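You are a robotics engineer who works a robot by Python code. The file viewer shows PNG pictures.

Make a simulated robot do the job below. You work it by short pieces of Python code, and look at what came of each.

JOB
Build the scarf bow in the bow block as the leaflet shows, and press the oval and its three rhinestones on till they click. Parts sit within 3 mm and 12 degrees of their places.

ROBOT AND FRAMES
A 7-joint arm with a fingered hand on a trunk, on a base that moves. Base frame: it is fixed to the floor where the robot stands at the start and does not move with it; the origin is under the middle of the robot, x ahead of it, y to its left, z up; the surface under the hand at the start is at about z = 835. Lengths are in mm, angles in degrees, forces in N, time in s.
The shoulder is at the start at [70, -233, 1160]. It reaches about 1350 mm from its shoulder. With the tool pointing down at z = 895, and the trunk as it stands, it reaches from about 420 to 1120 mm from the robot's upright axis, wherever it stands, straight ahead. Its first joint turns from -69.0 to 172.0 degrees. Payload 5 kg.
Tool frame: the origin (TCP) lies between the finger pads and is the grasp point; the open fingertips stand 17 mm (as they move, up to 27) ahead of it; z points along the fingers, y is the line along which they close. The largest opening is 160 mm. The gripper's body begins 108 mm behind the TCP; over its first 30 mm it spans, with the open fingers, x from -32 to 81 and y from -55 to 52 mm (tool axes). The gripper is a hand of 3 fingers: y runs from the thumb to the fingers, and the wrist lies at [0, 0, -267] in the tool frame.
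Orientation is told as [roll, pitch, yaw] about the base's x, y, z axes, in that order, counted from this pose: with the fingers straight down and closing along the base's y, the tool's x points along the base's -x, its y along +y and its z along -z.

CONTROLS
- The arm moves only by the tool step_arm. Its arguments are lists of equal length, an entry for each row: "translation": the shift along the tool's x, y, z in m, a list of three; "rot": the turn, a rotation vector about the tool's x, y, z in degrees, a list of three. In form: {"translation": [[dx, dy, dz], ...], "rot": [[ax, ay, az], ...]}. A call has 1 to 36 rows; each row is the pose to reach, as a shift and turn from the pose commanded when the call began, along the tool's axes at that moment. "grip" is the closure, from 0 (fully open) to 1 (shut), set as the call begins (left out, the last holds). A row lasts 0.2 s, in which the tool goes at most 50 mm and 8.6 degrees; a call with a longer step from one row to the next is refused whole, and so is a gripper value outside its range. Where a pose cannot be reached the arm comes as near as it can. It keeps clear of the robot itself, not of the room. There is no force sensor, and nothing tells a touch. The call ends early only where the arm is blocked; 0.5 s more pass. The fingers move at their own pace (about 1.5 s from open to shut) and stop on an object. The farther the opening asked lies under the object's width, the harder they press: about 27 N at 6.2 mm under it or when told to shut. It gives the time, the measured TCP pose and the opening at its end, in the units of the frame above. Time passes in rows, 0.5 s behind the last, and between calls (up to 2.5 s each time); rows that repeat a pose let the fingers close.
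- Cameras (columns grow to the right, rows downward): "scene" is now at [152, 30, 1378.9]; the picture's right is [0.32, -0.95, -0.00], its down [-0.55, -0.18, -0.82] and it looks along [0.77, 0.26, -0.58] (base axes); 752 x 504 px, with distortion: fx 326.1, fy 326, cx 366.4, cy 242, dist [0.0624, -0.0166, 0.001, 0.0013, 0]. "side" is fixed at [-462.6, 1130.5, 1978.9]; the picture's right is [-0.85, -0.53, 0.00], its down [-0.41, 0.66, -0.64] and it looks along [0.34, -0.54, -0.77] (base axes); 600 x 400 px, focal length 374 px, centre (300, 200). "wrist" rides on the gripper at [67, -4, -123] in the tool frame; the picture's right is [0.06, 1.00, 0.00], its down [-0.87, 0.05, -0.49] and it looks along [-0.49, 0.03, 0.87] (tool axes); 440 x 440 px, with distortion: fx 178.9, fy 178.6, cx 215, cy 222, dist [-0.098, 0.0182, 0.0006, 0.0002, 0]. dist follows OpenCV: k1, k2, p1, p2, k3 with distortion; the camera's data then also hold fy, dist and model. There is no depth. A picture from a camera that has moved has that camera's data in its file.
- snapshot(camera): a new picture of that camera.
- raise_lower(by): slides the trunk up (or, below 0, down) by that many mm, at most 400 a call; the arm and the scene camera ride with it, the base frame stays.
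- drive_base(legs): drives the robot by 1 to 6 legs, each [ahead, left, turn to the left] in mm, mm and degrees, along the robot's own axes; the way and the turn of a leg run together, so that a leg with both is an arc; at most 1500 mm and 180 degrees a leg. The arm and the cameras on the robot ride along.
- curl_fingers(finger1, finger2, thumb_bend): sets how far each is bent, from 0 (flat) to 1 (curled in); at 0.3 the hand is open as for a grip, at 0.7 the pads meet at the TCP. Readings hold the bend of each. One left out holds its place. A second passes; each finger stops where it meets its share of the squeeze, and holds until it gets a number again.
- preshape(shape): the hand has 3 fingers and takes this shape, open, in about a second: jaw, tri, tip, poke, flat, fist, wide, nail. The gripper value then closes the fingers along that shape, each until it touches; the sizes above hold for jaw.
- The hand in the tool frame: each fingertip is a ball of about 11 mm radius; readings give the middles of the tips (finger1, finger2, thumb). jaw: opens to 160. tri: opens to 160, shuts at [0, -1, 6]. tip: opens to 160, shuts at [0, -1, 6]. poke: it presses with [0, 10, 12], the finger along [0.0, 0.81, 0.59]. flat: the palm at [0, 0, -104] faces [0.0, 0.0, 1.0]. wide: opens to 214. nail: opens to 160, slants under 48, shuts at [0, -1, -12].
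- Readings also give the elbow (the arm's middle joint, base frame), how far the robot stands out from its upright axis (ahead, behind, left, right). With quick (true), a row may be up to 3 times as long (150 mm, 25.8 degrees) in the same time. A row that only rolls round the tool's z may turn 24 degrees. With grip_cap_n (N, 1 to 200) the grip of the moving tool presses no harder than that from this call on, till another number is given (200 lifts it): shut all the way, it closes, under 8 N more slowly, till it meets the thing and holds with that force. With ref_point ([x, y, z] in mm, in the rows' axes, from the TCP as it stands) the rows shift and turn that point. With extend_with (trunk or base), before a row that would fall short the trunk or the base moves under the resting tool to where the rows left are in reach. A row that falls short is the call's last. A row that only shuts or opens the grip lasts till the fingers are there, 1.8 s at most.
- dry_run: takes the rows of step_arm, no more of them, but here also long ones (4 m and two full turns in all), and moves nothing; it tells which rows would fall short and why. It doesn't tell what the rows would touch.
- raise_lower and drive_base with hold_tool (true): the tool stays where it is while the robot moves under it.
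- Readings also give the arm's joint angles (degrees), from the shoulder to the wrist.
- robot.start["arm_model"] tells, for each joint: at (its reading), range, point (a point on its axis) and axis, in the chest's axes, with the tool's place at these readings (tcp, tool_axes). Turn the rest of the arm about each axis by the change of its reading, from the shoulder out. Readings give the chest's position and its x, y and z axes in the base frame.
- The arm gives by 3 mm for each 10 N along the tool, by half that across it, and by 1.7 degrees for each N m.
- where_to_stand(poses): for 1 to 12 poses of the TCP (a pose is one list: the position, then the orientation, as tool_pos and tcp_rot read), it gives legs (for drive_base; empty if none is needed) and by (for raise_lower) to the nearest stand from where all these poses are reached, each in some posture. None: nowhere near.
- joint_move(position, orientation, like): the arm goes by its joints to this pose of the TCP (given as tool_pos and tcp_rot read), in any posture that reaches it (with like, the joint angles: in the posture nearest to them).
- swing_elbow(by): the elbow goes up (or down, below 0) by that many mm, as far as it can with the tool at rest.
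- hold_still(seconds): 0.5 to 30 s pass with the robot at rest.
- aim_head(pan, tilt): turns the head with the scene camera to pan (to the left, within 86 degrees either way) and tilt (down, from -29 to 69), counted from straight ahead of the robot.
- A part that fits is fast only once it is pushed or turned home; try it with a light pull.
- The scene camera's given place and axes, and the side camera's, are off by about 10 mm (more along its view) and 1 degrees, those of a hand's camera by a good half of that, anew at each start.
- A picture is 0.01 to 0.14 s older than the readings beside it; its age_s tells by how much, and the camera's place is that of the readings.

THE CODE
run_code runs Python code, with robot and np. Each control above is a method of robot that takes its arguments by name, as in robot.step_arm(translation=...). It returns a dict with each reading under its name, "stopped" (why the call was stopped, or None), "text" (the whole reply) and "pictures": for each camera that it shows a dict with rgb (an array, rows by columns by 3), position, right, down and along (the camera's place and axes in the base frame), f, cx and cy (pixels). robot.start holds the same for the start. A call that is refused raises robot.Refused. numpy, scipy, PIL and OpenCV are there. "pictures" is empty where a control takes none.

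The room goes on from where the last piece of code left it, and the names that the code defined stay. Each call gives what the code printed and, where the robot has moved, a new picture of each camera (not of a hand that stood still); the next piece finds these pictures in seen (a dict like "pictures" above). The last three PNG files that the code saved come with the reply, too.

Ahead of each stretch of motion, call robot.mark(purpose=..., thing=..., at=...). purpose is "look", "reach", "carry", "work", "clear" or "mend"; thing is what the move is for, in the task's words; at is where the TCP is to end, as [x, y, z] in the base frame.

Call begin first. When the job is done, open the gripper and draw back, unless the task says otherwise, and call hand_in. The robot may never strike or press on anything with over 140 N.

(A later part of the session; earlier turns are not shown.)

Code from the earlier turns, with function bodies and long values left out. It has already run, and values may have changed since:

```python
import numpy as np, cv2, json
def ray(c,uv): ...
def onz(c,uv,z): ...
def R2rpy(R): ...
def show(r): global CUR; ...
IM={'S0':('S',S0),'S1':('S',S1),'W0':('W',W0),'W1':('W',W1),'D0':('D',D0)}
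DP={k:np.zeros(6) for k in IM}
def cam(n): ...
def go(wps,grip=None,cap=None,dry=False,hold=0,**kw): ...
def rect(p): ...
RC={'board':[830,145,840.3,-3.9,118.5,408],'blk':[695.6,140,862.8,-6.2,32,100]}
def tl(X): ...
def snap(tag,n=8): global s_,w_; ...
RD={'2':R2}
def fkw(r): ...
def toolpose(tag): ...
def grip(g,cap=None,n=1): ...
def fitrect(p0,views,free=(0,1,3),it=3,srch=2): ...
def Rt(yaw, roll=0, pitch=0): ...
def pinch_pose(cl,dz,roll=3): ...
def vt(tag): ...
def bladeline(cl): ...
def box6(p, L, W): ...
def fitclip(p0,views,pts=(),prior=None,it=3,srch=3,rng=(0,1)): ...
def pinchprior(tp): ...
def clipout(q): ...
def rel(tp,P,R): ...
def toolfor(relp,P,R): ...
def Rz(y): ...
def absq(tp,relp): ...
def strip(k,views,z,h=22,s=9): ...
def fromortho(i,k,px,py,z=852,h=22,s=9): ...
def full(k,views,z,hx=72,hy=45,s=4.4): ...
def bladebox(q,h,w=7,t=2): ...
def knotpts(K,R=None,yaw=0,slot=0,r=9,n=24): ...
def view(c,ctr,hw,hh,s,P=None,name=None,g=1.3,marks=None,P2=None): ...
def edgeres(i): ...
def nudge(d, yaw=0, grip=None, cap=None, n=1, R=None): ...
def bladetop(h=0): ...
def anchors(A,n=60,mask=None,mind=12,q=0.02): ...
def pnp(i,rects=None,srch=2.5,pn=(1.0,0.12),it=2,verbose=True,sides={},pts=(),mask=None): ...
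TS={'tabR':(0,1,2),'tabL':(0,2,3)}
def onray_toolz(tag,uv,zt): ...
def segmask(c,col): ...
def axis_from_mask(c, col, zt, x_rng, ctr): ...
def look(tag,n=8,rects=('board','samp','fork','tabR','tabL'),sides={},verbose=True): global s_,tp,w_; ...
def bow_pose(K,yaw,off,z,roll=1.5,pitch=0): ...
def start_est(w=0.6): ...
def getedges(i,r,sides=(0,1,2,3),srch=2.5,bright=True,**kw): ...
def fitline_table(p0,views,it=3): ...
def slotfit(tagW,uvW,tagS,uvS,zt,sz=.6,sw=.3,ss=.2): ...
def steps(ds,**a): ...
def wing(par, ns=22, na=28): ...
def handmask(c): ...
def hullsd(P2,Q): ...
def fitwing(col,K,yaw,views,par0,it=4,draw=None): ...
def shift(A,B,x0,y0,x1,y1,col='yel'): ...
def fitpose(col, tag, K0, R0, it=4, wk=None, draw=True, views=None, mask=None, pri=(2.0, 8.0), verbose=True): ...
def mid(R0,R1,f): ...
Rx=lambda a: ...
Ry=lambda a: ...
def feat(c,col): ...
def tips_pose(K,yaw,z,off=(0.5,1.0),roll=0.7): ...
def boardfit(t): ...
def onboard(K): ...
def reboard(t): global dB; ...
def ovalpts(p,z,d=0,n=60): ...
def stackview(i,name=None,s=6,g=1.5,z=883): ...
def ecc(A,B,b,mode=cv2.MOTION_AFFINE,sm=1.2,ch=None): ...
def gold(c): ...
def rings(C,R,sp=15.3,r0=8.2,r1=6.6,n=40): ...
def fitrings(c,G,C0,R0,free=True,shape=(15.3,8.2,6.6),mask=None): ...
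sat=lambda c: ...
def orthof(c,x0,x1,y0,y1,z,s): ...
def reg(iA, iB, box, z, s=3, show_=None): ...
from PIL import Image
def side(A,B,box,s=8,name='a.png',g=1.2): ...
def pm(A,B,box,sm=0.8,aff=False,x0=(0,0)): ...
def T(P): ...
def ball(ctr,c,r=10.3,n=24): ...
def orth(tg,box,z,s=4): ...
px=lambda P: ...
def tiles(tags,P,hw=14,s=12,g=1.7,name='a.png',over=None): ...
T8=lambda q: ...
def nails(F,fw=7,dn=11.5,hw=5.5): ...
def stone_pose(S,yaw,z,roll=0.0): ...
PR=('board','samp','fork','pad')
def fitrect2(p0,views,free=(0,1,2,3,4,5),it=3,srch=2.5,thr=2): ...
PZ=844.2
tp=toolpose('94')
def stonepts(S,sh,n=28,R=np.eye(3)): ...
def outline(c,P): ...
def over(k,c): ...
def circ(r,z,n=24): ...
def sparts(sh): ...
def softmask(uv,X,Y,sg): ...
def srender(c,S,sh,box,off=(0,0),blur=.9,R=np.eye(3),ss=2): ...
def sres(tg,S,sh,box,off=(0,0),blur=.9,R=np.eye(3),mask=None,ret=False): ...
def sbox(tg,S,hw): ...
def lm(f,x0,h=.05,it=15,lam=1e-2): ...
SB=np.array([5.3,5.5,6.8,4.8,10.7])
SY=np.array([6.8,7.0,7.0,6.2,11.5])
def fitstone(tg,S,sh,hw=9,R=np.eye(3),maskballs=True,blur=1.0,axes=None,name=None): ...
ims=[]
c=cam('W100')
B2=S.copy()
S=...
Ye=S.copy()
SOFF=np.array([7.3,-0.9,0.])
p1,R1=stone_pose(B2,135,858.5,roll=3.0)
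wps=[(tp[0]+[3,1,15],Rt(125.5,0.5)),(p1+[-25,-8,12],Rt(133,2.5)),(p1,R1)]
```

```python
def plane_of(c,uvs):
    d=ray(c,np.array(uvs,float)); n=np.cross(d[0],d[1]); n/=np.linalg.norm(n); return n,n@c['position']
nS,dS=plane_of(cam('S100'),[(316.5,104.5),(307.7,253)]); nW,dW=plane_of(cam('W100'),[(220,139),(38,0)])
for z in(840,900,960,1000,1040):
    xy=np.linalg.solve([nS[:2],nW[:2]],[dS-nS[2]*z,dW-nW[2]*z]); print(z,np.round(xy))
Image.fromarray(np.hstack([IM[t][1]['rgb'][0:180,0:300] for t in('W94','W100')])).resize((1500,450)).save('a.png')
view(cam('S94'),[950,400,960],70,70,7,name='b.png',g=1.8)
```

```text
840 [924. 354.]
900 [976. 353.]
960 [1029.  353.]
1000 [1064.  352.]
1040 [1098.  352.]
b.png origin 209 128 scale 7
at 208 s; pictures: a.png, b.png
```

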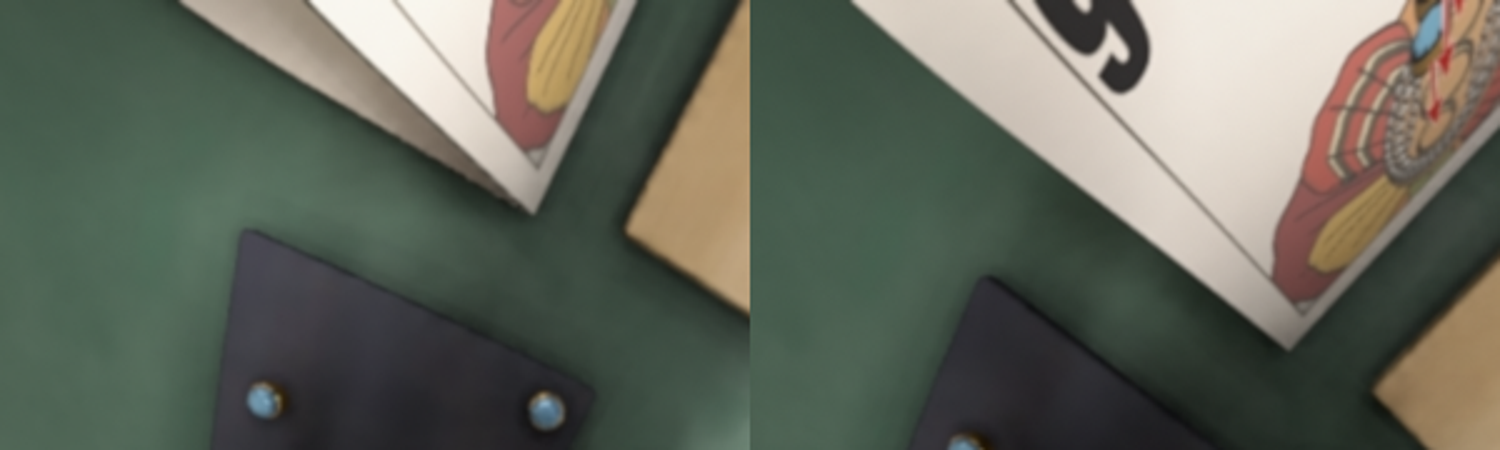

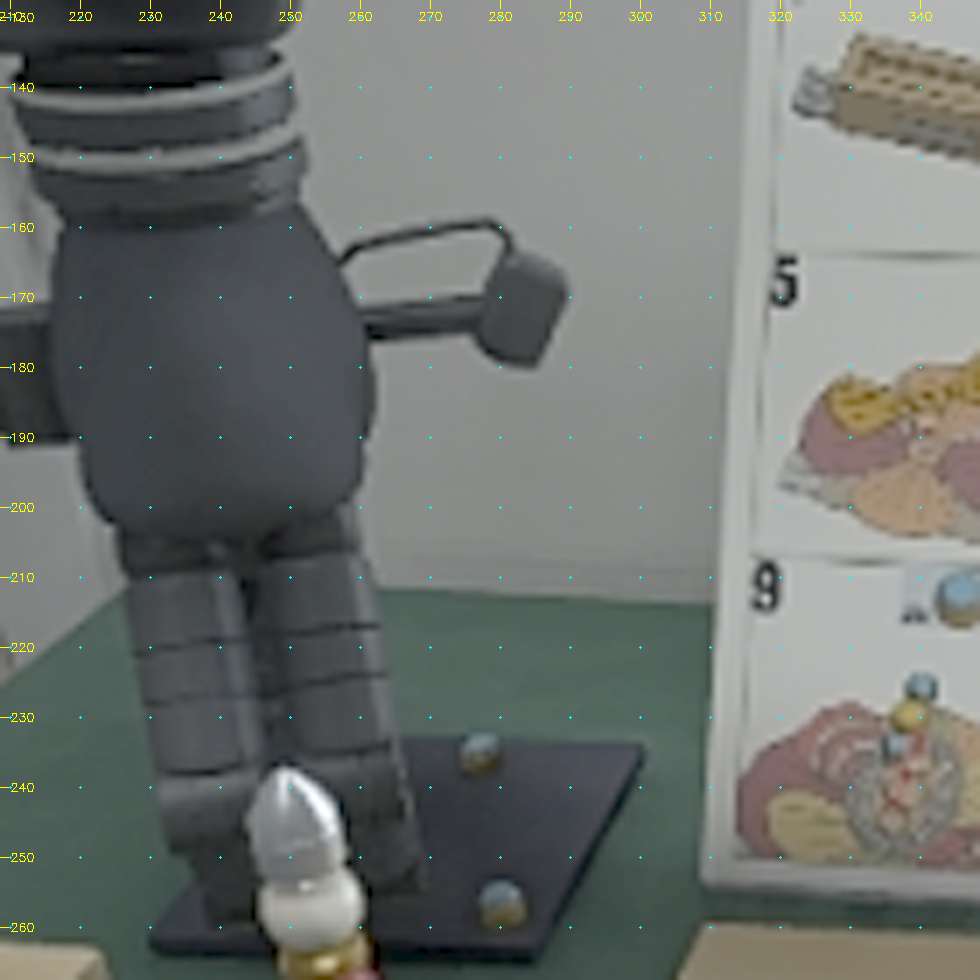

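```python
wps=[(tp[0]+[1,0.5,20],Rt(125.5,0.5)),(p1+[-32,-4,12],Rt(132,2.5)),(p1+[-2,0,4],R1),(p1,R1)]
r=go(wps,start=tp,v=22,rnd=7,grip=0.94)
look('101',rects=PR)
S,cst=fitstone('W101',B2,SB); print(S,cst,'in tool',tp[1].T@(S-tp[0]), 'err',tp[0]-p1)
c=cam('W101')
view(c,S+[0,0,5],35,35,14,name='a.png',g=1.8,P=np.vstack([S+P for P in sparts(SB)[:2]]),P2=np.vstack([ball(T(q),c) for q in CUR['fingertips']]+[T(nails(CUR['fingertips'],7))]))
view(cam('S101'),S,35,30,14,name='b.png',g=2.0,P=np.vstack([S+P for P in sparts(SB)[:1]]),P2=T(nails(CUR['fingertips'],7)))
```

```text
8 rows
{'stopped': None, 'time_s': 209.9, 'tool_pos': [1004.0, 443.5, 857.0], 'tcp_rot': [2.8, -0.5, 134.9], 'opening': 9.5, 'shape': 'nail', 'bend': [0.72, 0.72, 0.59], 'fingertips': [[14.9, 15.0, -11.6], [-14.8, 14.1, -11.8], [0.3, -17.0, -13.0]], 'joint angles': [133.6, -11.6, -128.3, 76.5, -54.1, 54.1, -45.5], 'robot x, y, heading': [232.1, 204.1, 0.1], 'chest position': [237.5, 206.0, 958.5]}
mount [  67.15   -4.23 -122.94] rot [ 0.1   0.06 -0.09] scene [ 393.1  211.8 1190.9] [ 0.8798  0.0471 -0.4731]
W101 dp [ 3.56  0.24  1.84 -0.09 -0.03 -0.15] cost 55.8 edges [('board', 0, 15), ('board', 2, 6), ('board', 3, 31), ('samp', 0, 17), ('samp', 2, 21), ('fork', 0, 10), ('fork', 2, 19), ('fork', 3, 7), ('pad', 0, 16), ('pad', 1, 24), ('pad', 2, 28), ('pad', 3, 37)] pts 0
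tool [1001.03  441.49  856.57] [  2.71  -0.7  134.9 ] minus reading [-3.  -2.  -0.4]
[1008.18951045  436.88777197  844.2       ] 1.3793895329126924 in tool [ 8.46573784 -2.40235043 12.16679513] err [-2.29840511 -0.96788785 -1.93112062]
a.png origin 166 174 scale 14
b.png origin 242 207 scale 14
at 210 s; pictures: scene, wrist, side, a.png, b.png
```

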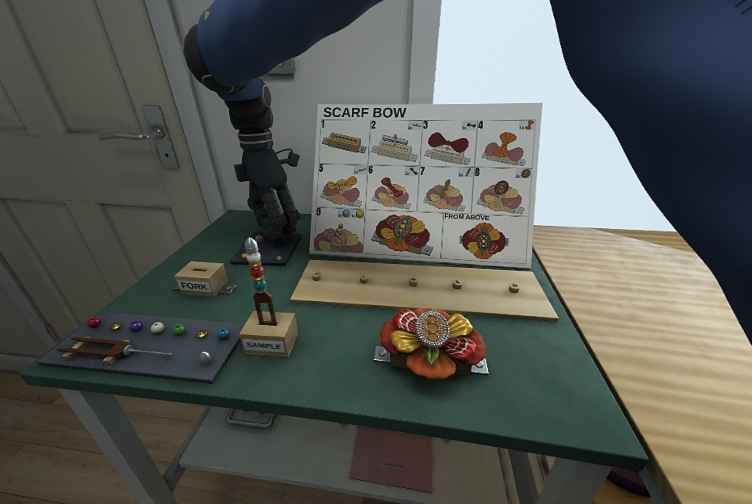

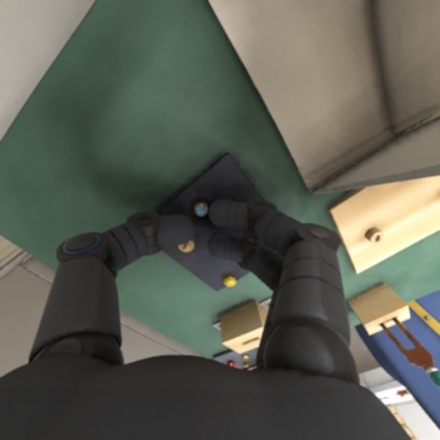

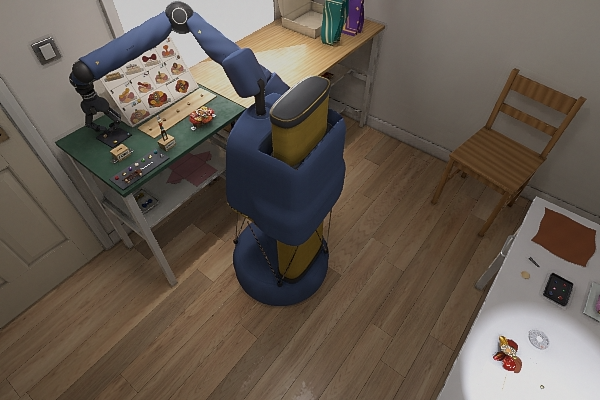

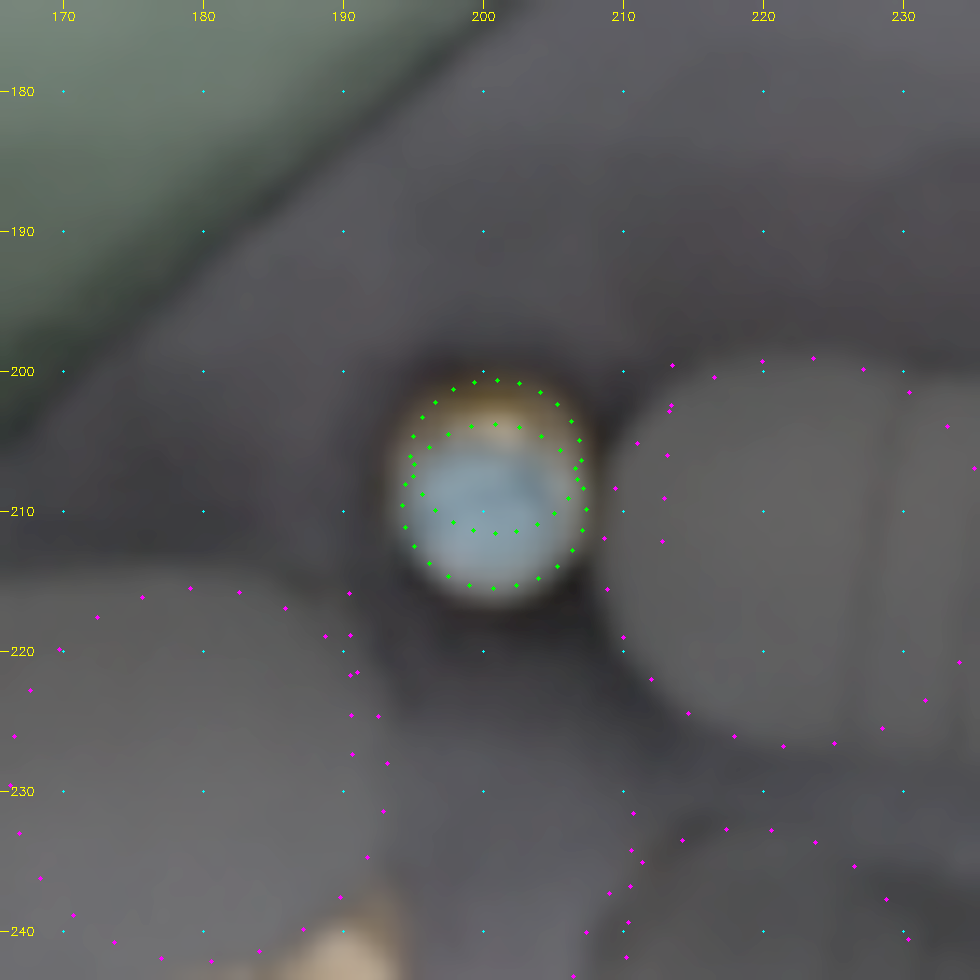

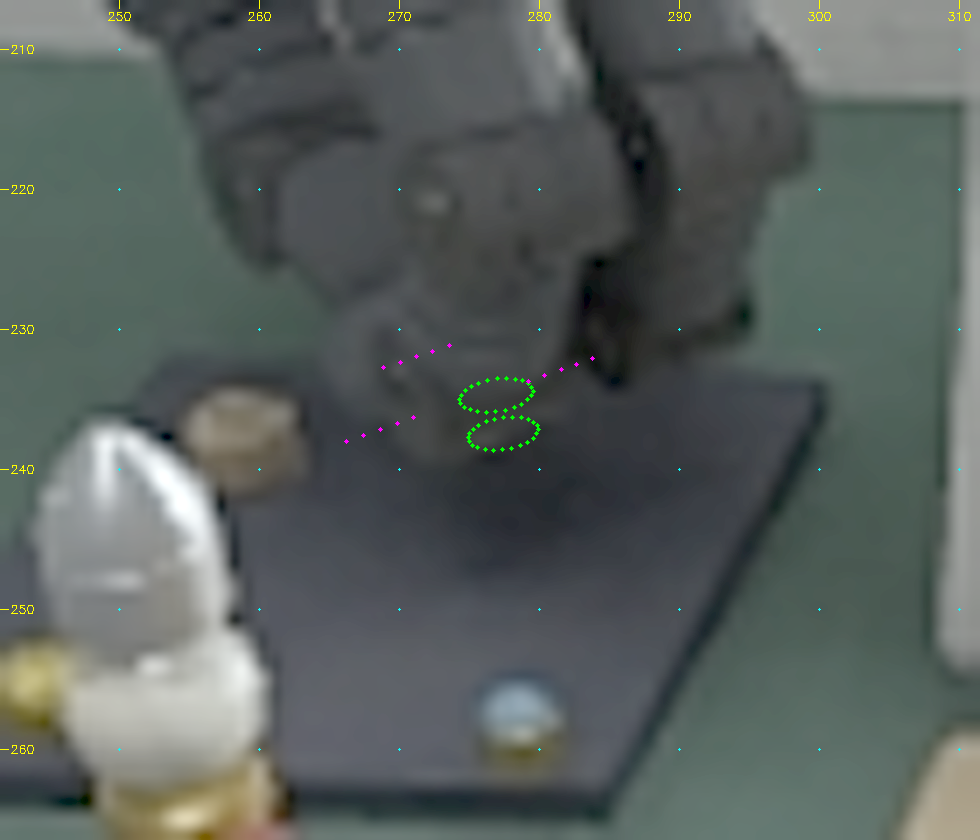

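```python
def togrip(S,z,off=None):
    off=SOFF if off is None else off
    Q=np.array([S[0],S[1],PZ+6.8]); pg=Q-tp[1]@np.array([off[0],off[1],-6.5]); pg[2]=z; return pg-tp[0]
d=togrip(S,845.6); print(d); d[:2]*=0.6
r=steps([d*[.7,.7,.15],d*[1,1,.45],d*[1,1,.8],d])
look('102',rects=PR)
S2,cst=fitstone('W102',S,SB); print(S2,cst,'in tool',tp[1].T@(S2+[0,0,6.8]-tp[0]),togrip(S2,843.5))
c=cam('W102')
view(c,S2+[0,0,5],35,35,14,name='a.png',g=1.8,P=np.vstack([S2+P for P in sparts(SB)[:2]]),P2=np.vstack([ball(T(q),c) for q in CUR['fingertips']]+[T(nails(CUR['fingertips'],7))]))
view(c,[970,440,843],95,95,5,name='b.png',g=1.9,P=np.vstack([np.linspace(rect(RC['pad'])[i],rect(RC['pad'])[(i+1)%4],25) for i in range(4)]))
```

```text
[  1.10053341  -0.22703755 -10.96887938]
{'stopped': None, 'time_s': 210.9, 'tool_pos': [1006.1, 442.4, 845.1], 'tcp_rot': [2.8, -0.5, 134.8], 'opening': 9.5, 'shape': 'nail', 'bend': [0.72, 0.72, 0.59], 'fingertips': [[14.9, 15.0, -11.6], [-14.8, 14.1, -11.8], [0.3, -17.0, -13.0]], 'joint angles': [132.8, -11.6, -128.3, 76.7, -53.8, 53.2, -45.1], 'robot x, y, heading': [232.2, 204.1, 0.1], 'chest position': [239.3, 206.8, 957.6]}
mount [  66.07   -3.54 -123.4 ] rot [0.01 0.08 0.03] scene [ 393.4  211.7 1190.9] [ 0.8797  0.047  -0.4733]
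W102 dp [ 2.52  0.69  1.8  -0.17 -0.06 -0.09] cost 57.7 edges [('board', 0, 13), ('board', 2, 5), ('board', 3, 31), ('samp', 0, 18), ('samp', 2, 22), ('fork', 0, 7), ('fork', 2, 17), ('fork', 3, 7), ('pad', 0, 19), ('pad', 1, 20), ('pad', 2, 26), ('pad', 3, 40)] pts 0
tool [1002.43  441.81  845.35] [  2.62  -0.7  134.82] minus reading [-3.7 -0.6  0.3]
[1007.45599069  436.33420936  844.2       ] 1.619626846400638 in tool [ 7.35605543  0.56053265 -5.7178228 ] [-1.02683825 -1.08735208 -1.85221876]
a.png origin 168 181 scale 14
b.png origin 134 146 scale 5
at 211 s; pictures: scene, wrist, side, a.png, b.png
```

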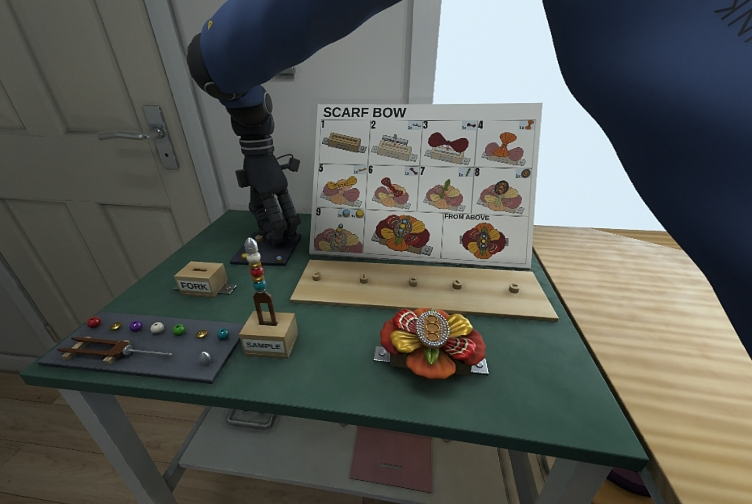

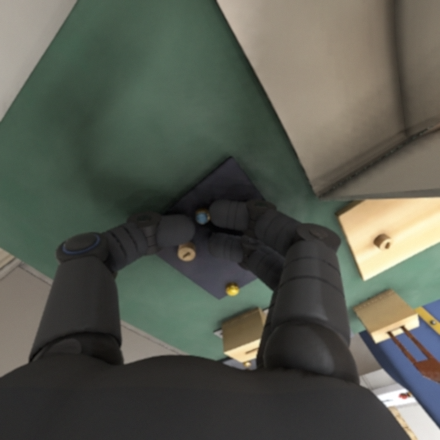

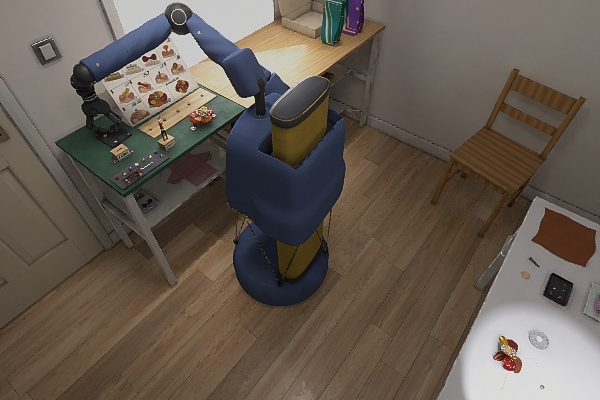

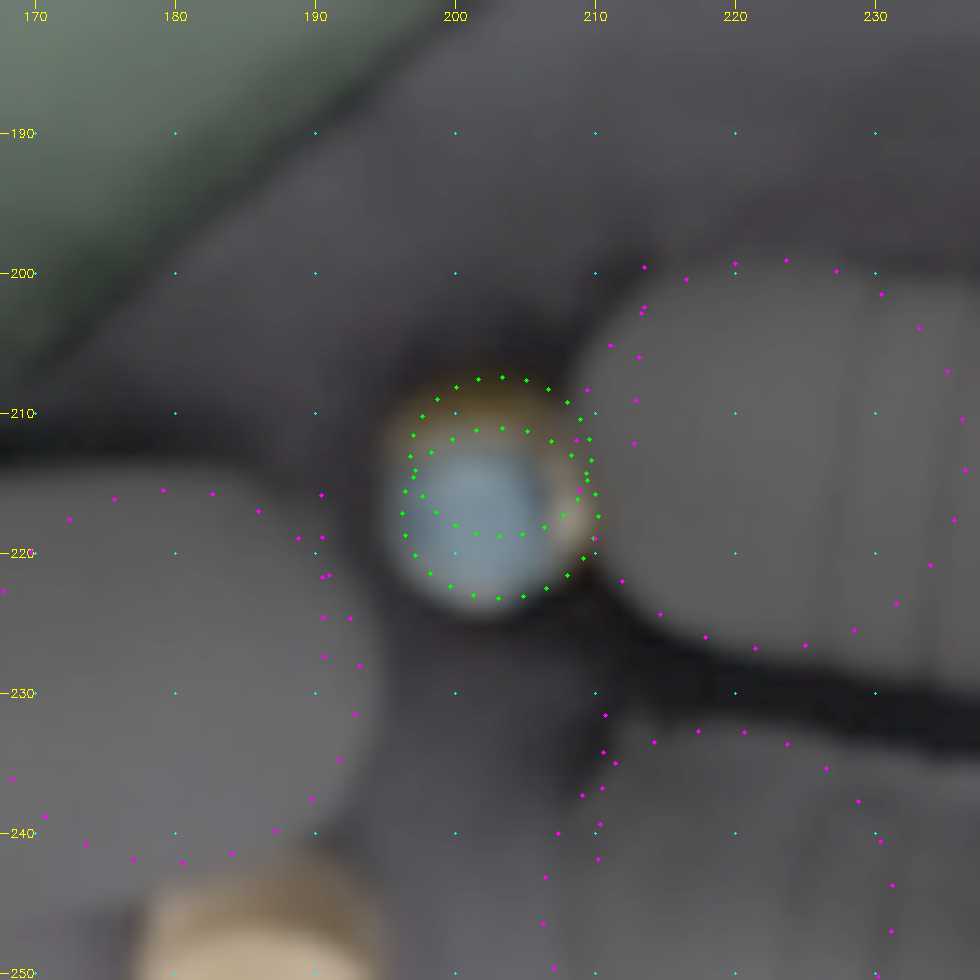

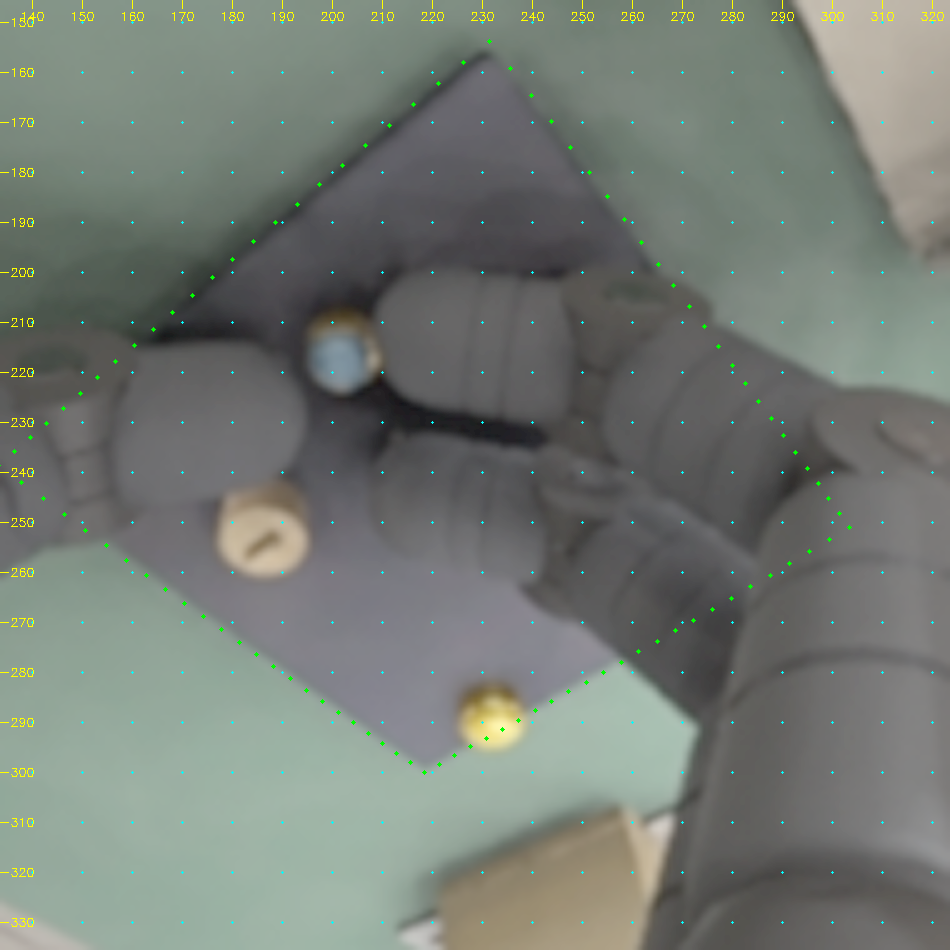

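```python
SD={'pad':(0,1,3)}
def repose(tag,rects=PR,sides=SD):
    global tp
    sd=dict(TS); sd.update(sides); DP['W'+tag]=np.zeros(6); pnp('W'+tag,list(rects),srch=4,it=3,sides=sd,verbose=False); tp=toolpose(tag); print('tool',np.round(tp[0],2),np.round(R2rpy(tp[1]),2),'minus reading',np.round(tp[0]-RD[tag]['tool_pos'],1))
repose('101'); repose('102')
S2,cst=fitstone('W102',S,SB); print(S2,cst,'in tool',tp[1].T@(S2+[0,0,6.8]-tp[0]))
z0=tp[0][2]
lat=tp[1]@[0,0.55,0]; lat[2]=0
r=steps([lat+[0,0,-1.3],lat+[0,0,-2.6],lat+[0,0,-3.4]])
look('103',rects=PR,sides=SD)
S3,cst=fitstone('W103',S2,SB); print(S3,cst,'in tool',tp[1].T@(S3+[0,0,6.8]-tp[0]),'dz',tp[0][2]-z0)
c=cam('W103')
view(c,S3+[0,0,5],35,35,14,name='a.png',g=1.8,P=np.vstack([S3+P for P in sparts(SB)[:2]]),P2=np.vstack([ball(T(q),c) for q in CUR['fingertips']]+[T(nails(CUR['fingertips'],7))]))
A=IM['W102'][1];B=IM['W103'][1]
for nm,box in(('f1',(212,197,245,228)),('f2',(208,232,245,262)),('th',(160,210,192,240))): print(nm,pm(A,B,box))
```

```text
tool [1002.16  441.45  857.03] [  2.73  -0.66 134.94] minus reading [-1.8 -2.   0. ]
tool [1003.63  441.76  845.79] [  2.65  -0.66 134.88] minus reading [-2.5 -0.6  0.7]
[1008.48600947  436.48987327  844.2       ] 1.6147589947871095 in tool [ 7.10497655  0.5217566  -5.27405632]
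{'stopped': None, 'time_s': 211.6, 'tool_pos': [1006.2, 442.9, 841.2], 'tcp_rot': [2.8, -0.5, 134.8], 'opening': 9.6, 'shape': 'nail', 'bend': [0.72, 0.72, 0.59], 'fingertips': [[14.9, 15.0, -11.6], [-14.8, 14.1, -11.8], [0.3, -17.0, -13.0]], 'joint angles': [132.6, -11.5, -128.3, 76.8, -53.7, 53.0, -45.1], 'robot x, y, heading': [232.1, 204.1, 0.1], 'chest position': [239.2, 206.8, 957.7]}
mount [  67.48   -3.52 -123.91] rot [0.12 0.   0.06] scene [ 393.3  211.7 1190.9] [ 0.8797  0.0471 -0.4732]
W103 dp [ 2.19  0.73  0.46 -0.11 -0.11 -0.13] cost 36.3 edges [('board', 0, 13), ('board', 2, 4), ('board', 3, 31), ('samp', 0, 17), ('samp', 2, 22), ('fork', 0, 9), ('fork', 2, 17), ('fork', 3, 7), ('pad', 0, 18), ('pad', 1, 13), ('pad', 3, 42)] pts 0
tool [1004.15  441.18  843.18] [  2.62  -0.75 134.9 ] minus reading [-2.1 -1.7  2. ]
[1008.75614427  435.83547859  844.2       ] 2.3973108310844005 in tool [ 6.93875355  0.87231306 -7.87685508] dz -2.6071046890804155
a.png origin 168 183 scale 14
f1 (array([-0.095,  0.058]), 0.0351)
f2 (array([0.268, 0.073]), 0.0416)
th (array([-0.449,  0.285]), 0.0386)
at 212 s; pictures: scene, wrist, side, a.png
```

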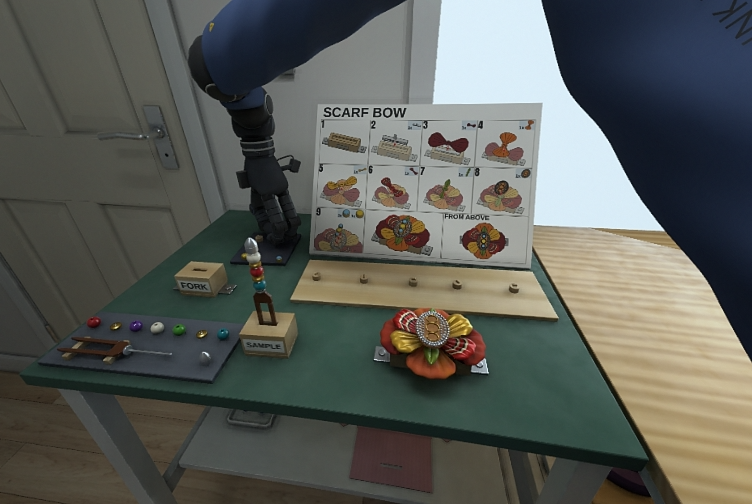

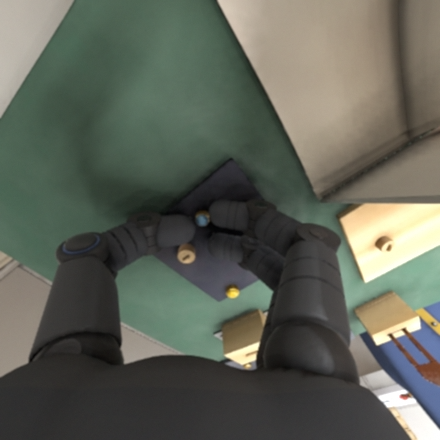

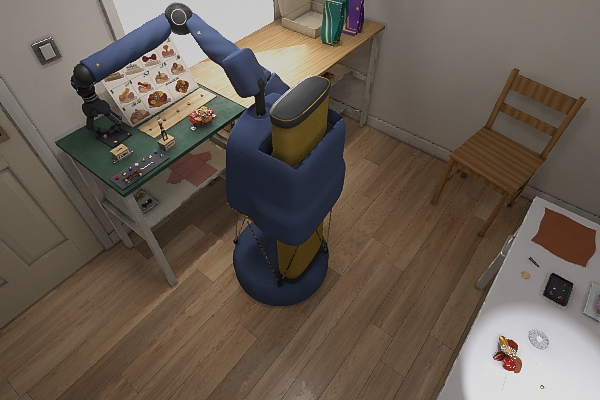

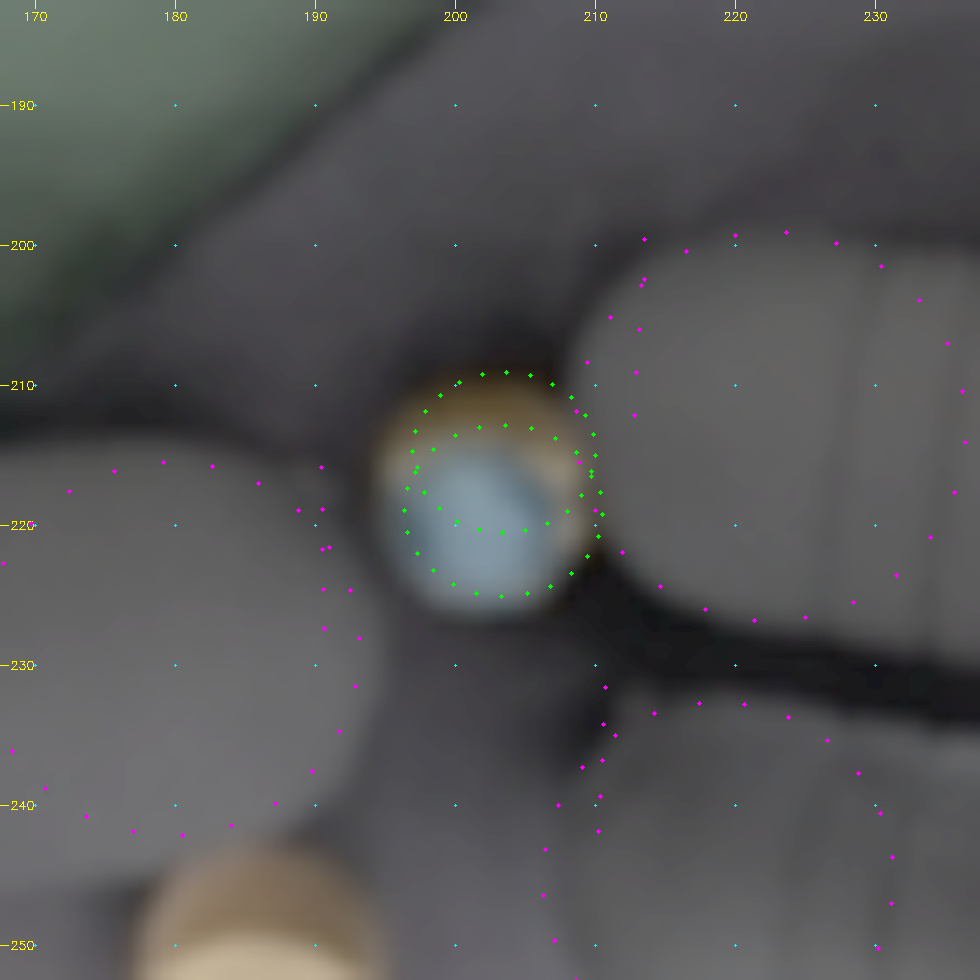

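```python
lat=tp[1]@[-0.7,0.6,0]; lat[2]=0
z0=tp[0][2]
r=steps([lat+[0,0,-0.8]])
snap('104',3); repose('104'); print('dz',tp[0][2]-z0)
r=grip(1.0,4)
look('105',rects=PR,sides=SD,n=3)
def zoom(tags,box=(180,198,228,246),s=14,name='a.png',hi=110):
    ims=[]
    for tg in tags:
        f=IM[tg][1]['f32'][box[1]:box[3],box[0]:box[2]]
        im=cv2.resize((np.clip((f-5)/hi,0,1)**(1/1.4)*255).astype(np.uint8),None,fx=s,fy=s,interpolation=cv2.INTER_CUBIC)
        for x in range(-(-box[0]//10)*10,box[2],10):
            cv2.putText(im,str(x),(int((x-box[0]+.5)*s)-12,12),0,.4,(255,255,0),1)
            for y in range(-(-box[1]//10)*10,box[3],10): cv2.circle(im,(int((x-box[0]+.5)*s),int((y-box[1]+.5)*s)),1,(0,255,255),-1)
        for y in range(-(-box[1]//10)*10,box[3],10): cv2.putText(im,str(y),(2,int((y-box[1]+.5)*s)+4),0,.4,(255,255,0),1)
        ims.append(im)
    Image.fromarray(np.hstack(ims)).save(name)
zoom(['W104','W105'])
```

```text
{'stopped': None, 'time_s': 212.0, 'tool_pos': [1005.6, 442.1, 841.9], 'tcp_rot': [2.7, -0.5, 134.8], 'opening': 9.8, 'shape': 'nail', 'bend': [0.72, 0.72, 0.59], 'fingertips': [[14.9, 15.0, -11.6], [-14.8, 14.1, -11.8], [0.3, -17.0, -13.0]], 'joint angles': [132.6, -11.4, -128.2, 77.1, -53.7, 52.7, -44.9], 'robot x, y, heading': [232.1, 204.1, 0.1], 'chest position': [239.1, 206.7, 957.7]}
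mount [  67.14   -4.14 -122.82] rot [ 0.05  0.19 -0.05] scene [ 393.2  211.6 1190.9] [ 0.8797  0.0471 -0.4731]
tool [1003.53  440.81  843.11] [  2.52  -0.69 134.84] minus reading [-2.1 -1.3  1.2]
dz -0.07709071756880803
{'stopped': None, 'time_s': 213.1, 'tool_pos': [1005.4, 442.1, 841.5], 'tcp_rot': [2.8, -0.5, 134.8], 'opening': 1.5, 'shape': 'nail', 'bend': [0.73, 0.75, 0.85], 'fingertips': [[15.2, 12.0, -10.3], [-15.5, 9.7, -12.6], [0.0, -12.7, -13.7]], 'joint angles': [132.6, -11.4, -128.2, 77.1, -53.7, 52.8, -45.0], 'robot x, y, heading': [232.1, 204.1, 0.1], 'chest position': [239.1, 206.7, 957.6]}
mount [  67.06   -4.   -122.93] rot [ 0.03  0.21 -0.03] scene [ 393.2  211.6 1190.9] [ 0.8797  0.0471 -0.4731]
W105 dp [ 2.61  0.9   0.28 -0.14  0.04 -0.19] cost 42.4 edges [('board', 0, 13), ('board', 2, 4), ('board', 3, 31), ('samp', 0, 17), ('samp', 2, 22), ('fork', 0, 8), ('fork', 2, 16), ('fork', 3, 7), ('pad', 0, 20), ('pad', 1, 15), ('pad', 3, 43)] pts 0
tool [1003.22  440.74  842.65] [  2.58  -0.68 134.84] minus reading [-2.2 -1.4  1.2]
at 213 s; pictures: scene, wrist, side, a.png
```

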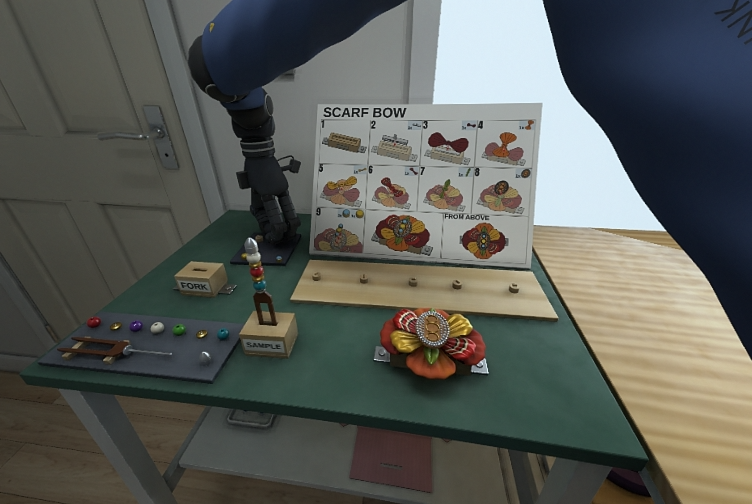

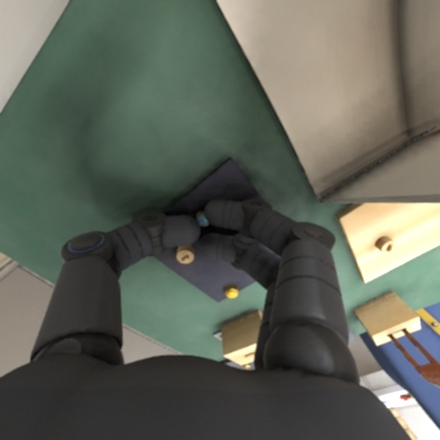

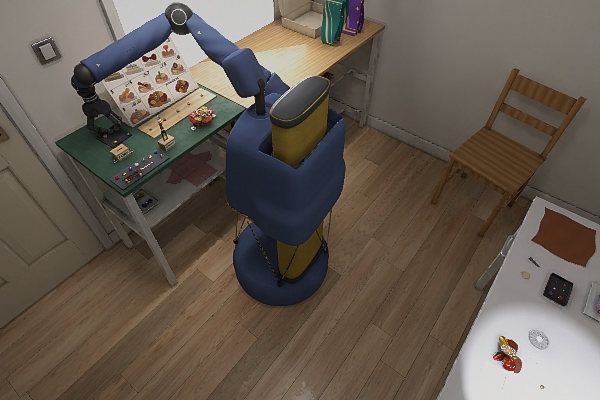

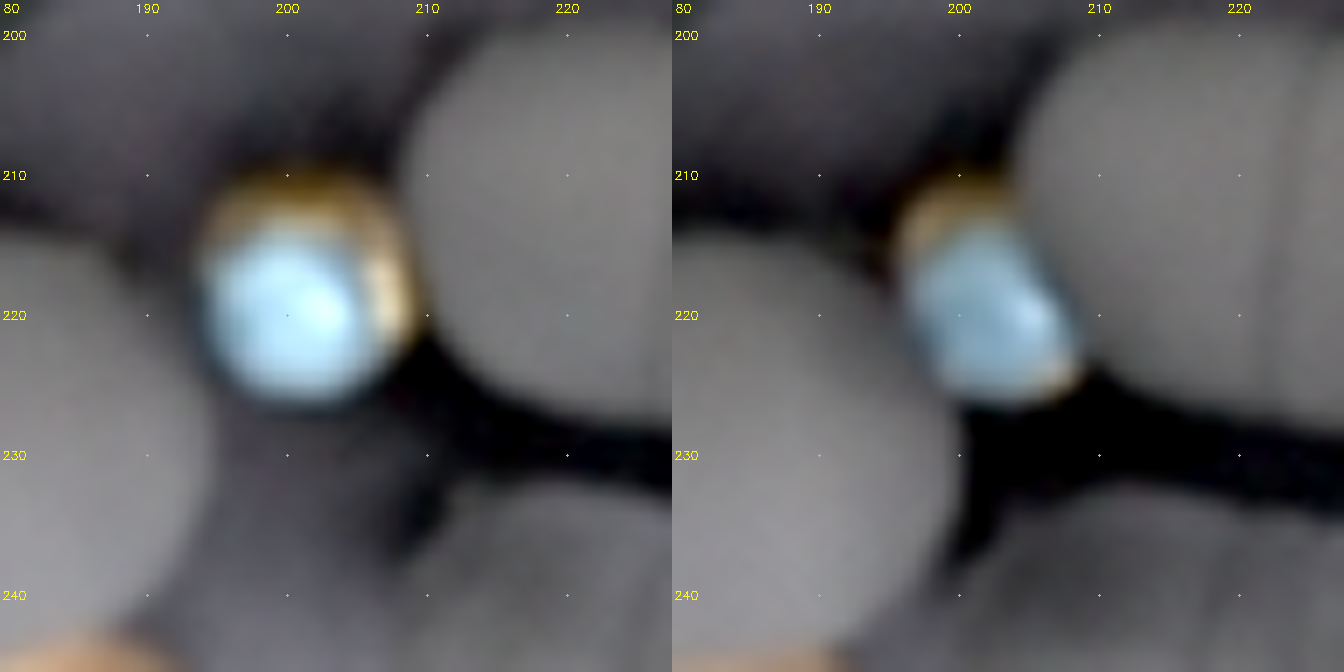

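```python
robot.mark(purpose='carry',thing='blue rhinestone',at=[704,150,895])
r=steps([[0,0,2],[0,0,6]])
look('106',rects=PR,sides=SD,n=3)
zoom(['W105','W106'])
```

```text
{'stopped': None, 'time_s': 213.9, 'tool_pos': [1004.4, 441.5, 846.8], 'tcp_rot': [2.8, -0.5, 134.8], 'opening': 1.0, 'shape': 'nail', 'bend': [0.73, 0.75, 0.61], 'fingertips': [[15.2, 12.0, -10.3], [-15.5, 9.7, -12.6], [0.6, -13.1, -13.6]], 'joint angles': [133.0, -11.4, -128.2, 76.9, -53.9, 53.2, -45.2], 'robot x, y, heading': [232.1, 204.1, 0.1], 'chest position': [239.1, 206.7, 957.6]}
mount [  66.63   -3.38 -124.  ] rot [0.06 0.2  0.06] scene [ 393.2  211.6 1190.9] [ 0.8797  0.0471 -0.4731]
W106 dp [ 0.99  0.27  0.68 -0.08  0.06 -0.13] cost 27.9 edges [('board', 0, 14), ('board', 2, 5), ('board', 3, 31), ('samp', 0, 16), ('samp', 2, 21), ('fork', 0, 7), ('fork', 2, 17), ('fork', 3, 7), ('pad', 0, 16), ('pad', 1, 21), ('pad', 3, 38)] pts 0
tool [1002.82  440.87  848.28] [  2.6   -0.65 134.89] minus reading [-1.6 -0.6  1.5]
at 214 s; pictures: scene, wrist, side, a.png
```

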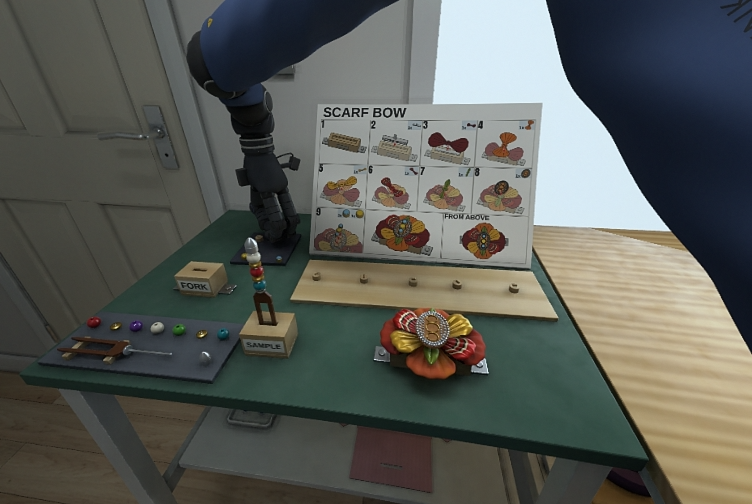

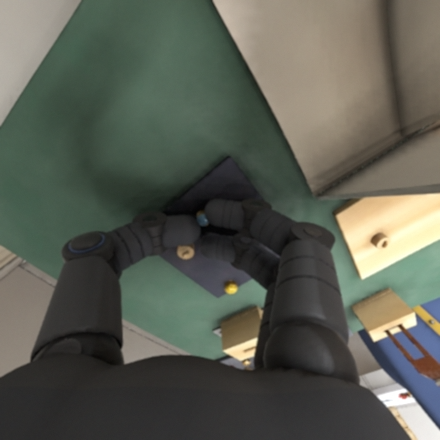

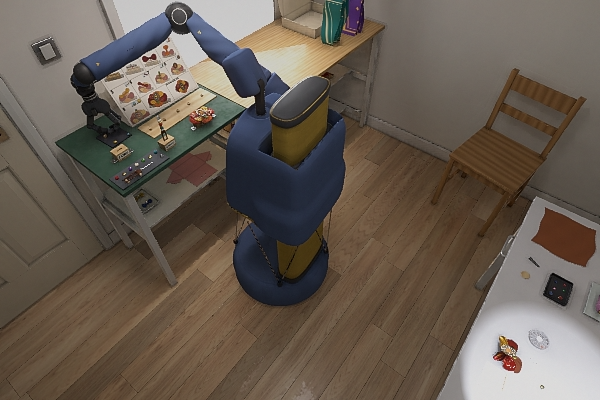

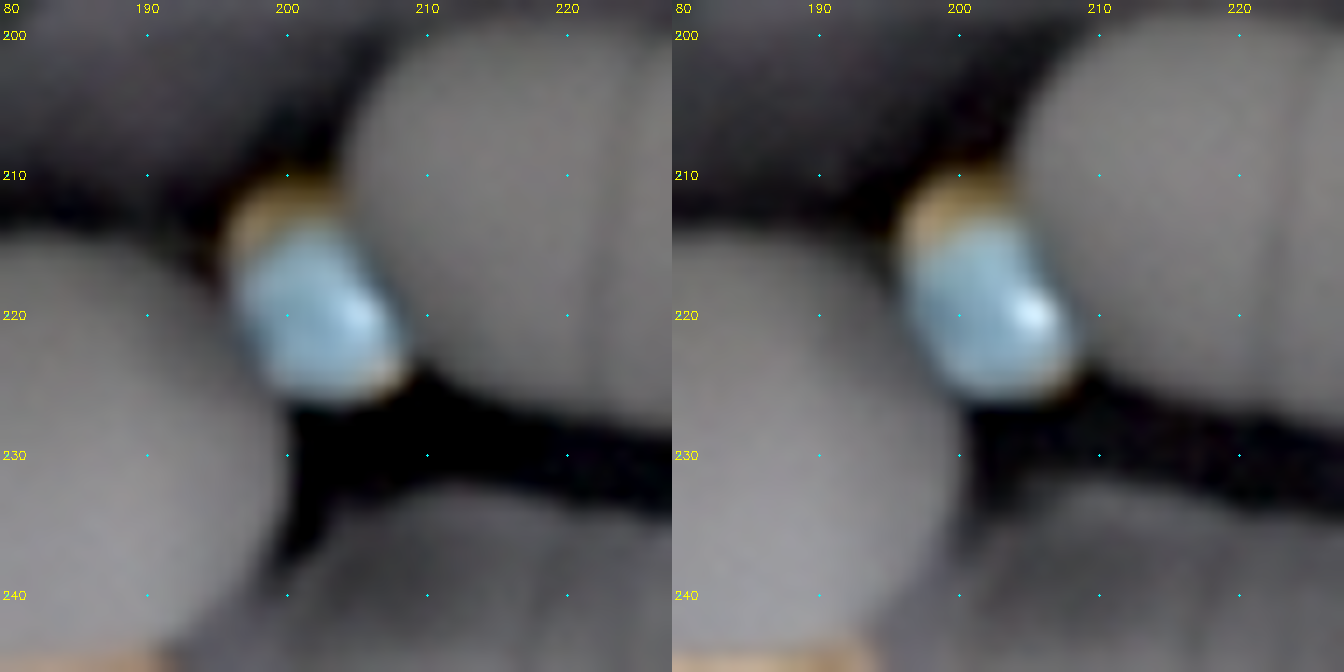

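```python
p5,R5=toolpose('105')
SB=np.array([5.7,5.9,6.6,4.9,10.6])
FB=[[15.1,12.0,-11.5],[-15,8.5,-12],[0.3,-12.4,-13.5]]
S4,cst=fitstone('W104',S3,SB,blur=.8); p4,R4=toolpose('104'); print('104',R4.T@(S4-p4))
S5,cst=fitstone('W105',S3,SB,maskballs=FB,blur=.8,name='b.png'); print('105',R5.T@(S5-p5))
print(pm(IM['W105'][1],IM['W106'][1],(196,208,208,228)))
rs=R4.T@(S4-p4)+[0,0.55,0.4]; RS=R4.T.copy(); print(rs)
OV=np.array([695.2,145.5,895.]); UX=Rz(-5.8)[:,0]
seat=lambda k:OV+15*k*UX
Rpl=Rz(149-134.85)@R4
ph=seat(1)+[0,0,8.5]-Rpl@rs; print(ph)
wps=[(tp[0]+[-4,0,28],tp[1]),([925,428,922],Rz(3)@tp[1]),([800,255,935],Rz(10)@tp[1]),(ph+[6,8,16],Rpl),(ph,Rpl)]
go(wps,start=tp,dry=True,v=38,rnd=25)
r=go(wps,start=tp,v=38,rnd=25)
look('107',n=6)
zoom(['W106','W107'],hi=200,name='b.png')
c=cam('W107'); Sn=T(rs); print('stone-seat',Sn-seat(1))
view(c,seat(0.5),45,45,11,name='a.png',g=1.4,P=rings(OV,Rz(-5.8),15,7.9,6.45,n=16),P2=np.vstack([Sn+P for P in sparts(SB)[:2]]))
view(cam('S107'),seat(0.5),30,30,16,name='c.png',g=1.7,P=rings(OV,Rz(-5.8),15,7.9,6.45,n=16),P2=np.vstack([Sn+P for P in sparts(SB)[:2]]))
```

```text
104 [ 7.32608117 -0.29640619 -1.19698162]
105 [ 6.91041975  0.53143177 -1.60523343]
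(array([ 0.013, -0.563]), 0.0685)
[ 7.32608117  0.25359381 -0.79698162]
[703.94904482 147.95074592 902.7811175 ]
16 rows: every row is in reach
fingertips at the last pose, as now bent (base frame): [[713.0, 132.0, 915.0], [689.0, 150.0, 916.0], [713.0, 161.0, 916.0]]
16 rows
{'stopped': None, 'time_s': 218.0, 'tool_pos': [706.6, 149.9, 904.2], 'tcp_rot': [3.0, -0.8, 148.8], 'opening': 0.0, 'shape': 'nail', 'bend': [0.74, 0.75, 0.85], 'fingertips': [[14.9, 10.6, -12.3], [-15.7, 7.7, -12.0], [0.4, -12.1, -13.4]], 'joint angles': [152.0, 24.8, -117.9, 132.5, -54.1, 44.2, -42.4], 'robot x, y, heading': [232.1, 204.1, 0.1], 'chest position': [236.9, 203.1, 959.8]}
mount [  67.44   -3.55 -122.51] rot [-0.34  0.07  0.13] scene [ 391.4  208.8 1191.4] [ 0.8804  0.0481 -0.4717]
W107 dp [ 0.42  1.83 -0.09 -0.03  0.06  0.06] cost 57.8 edges [('board', 0, 60), ('board', 1, 6), ('board', 3, 9), ('samp', 2, 13), ('samp', 3, 11), ('tabR', 1, 16), ('tabR', 2, 9), ('tabL', 2, 8), ('tabL', 3, 6)] pts 0
tool [706.1  148.86 905.07] [  2.94  -0.49 148.87] minus reading [-0.5 -1.   0.9]
stone-seat [ 2.13995641  0.90062746 10.81652374]
a.png origin 164 172 scale 11
c.png origin 400 292 scale 16
at 218 s; pictures: scene, wrist, side, b.png, a.png, c.png
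```

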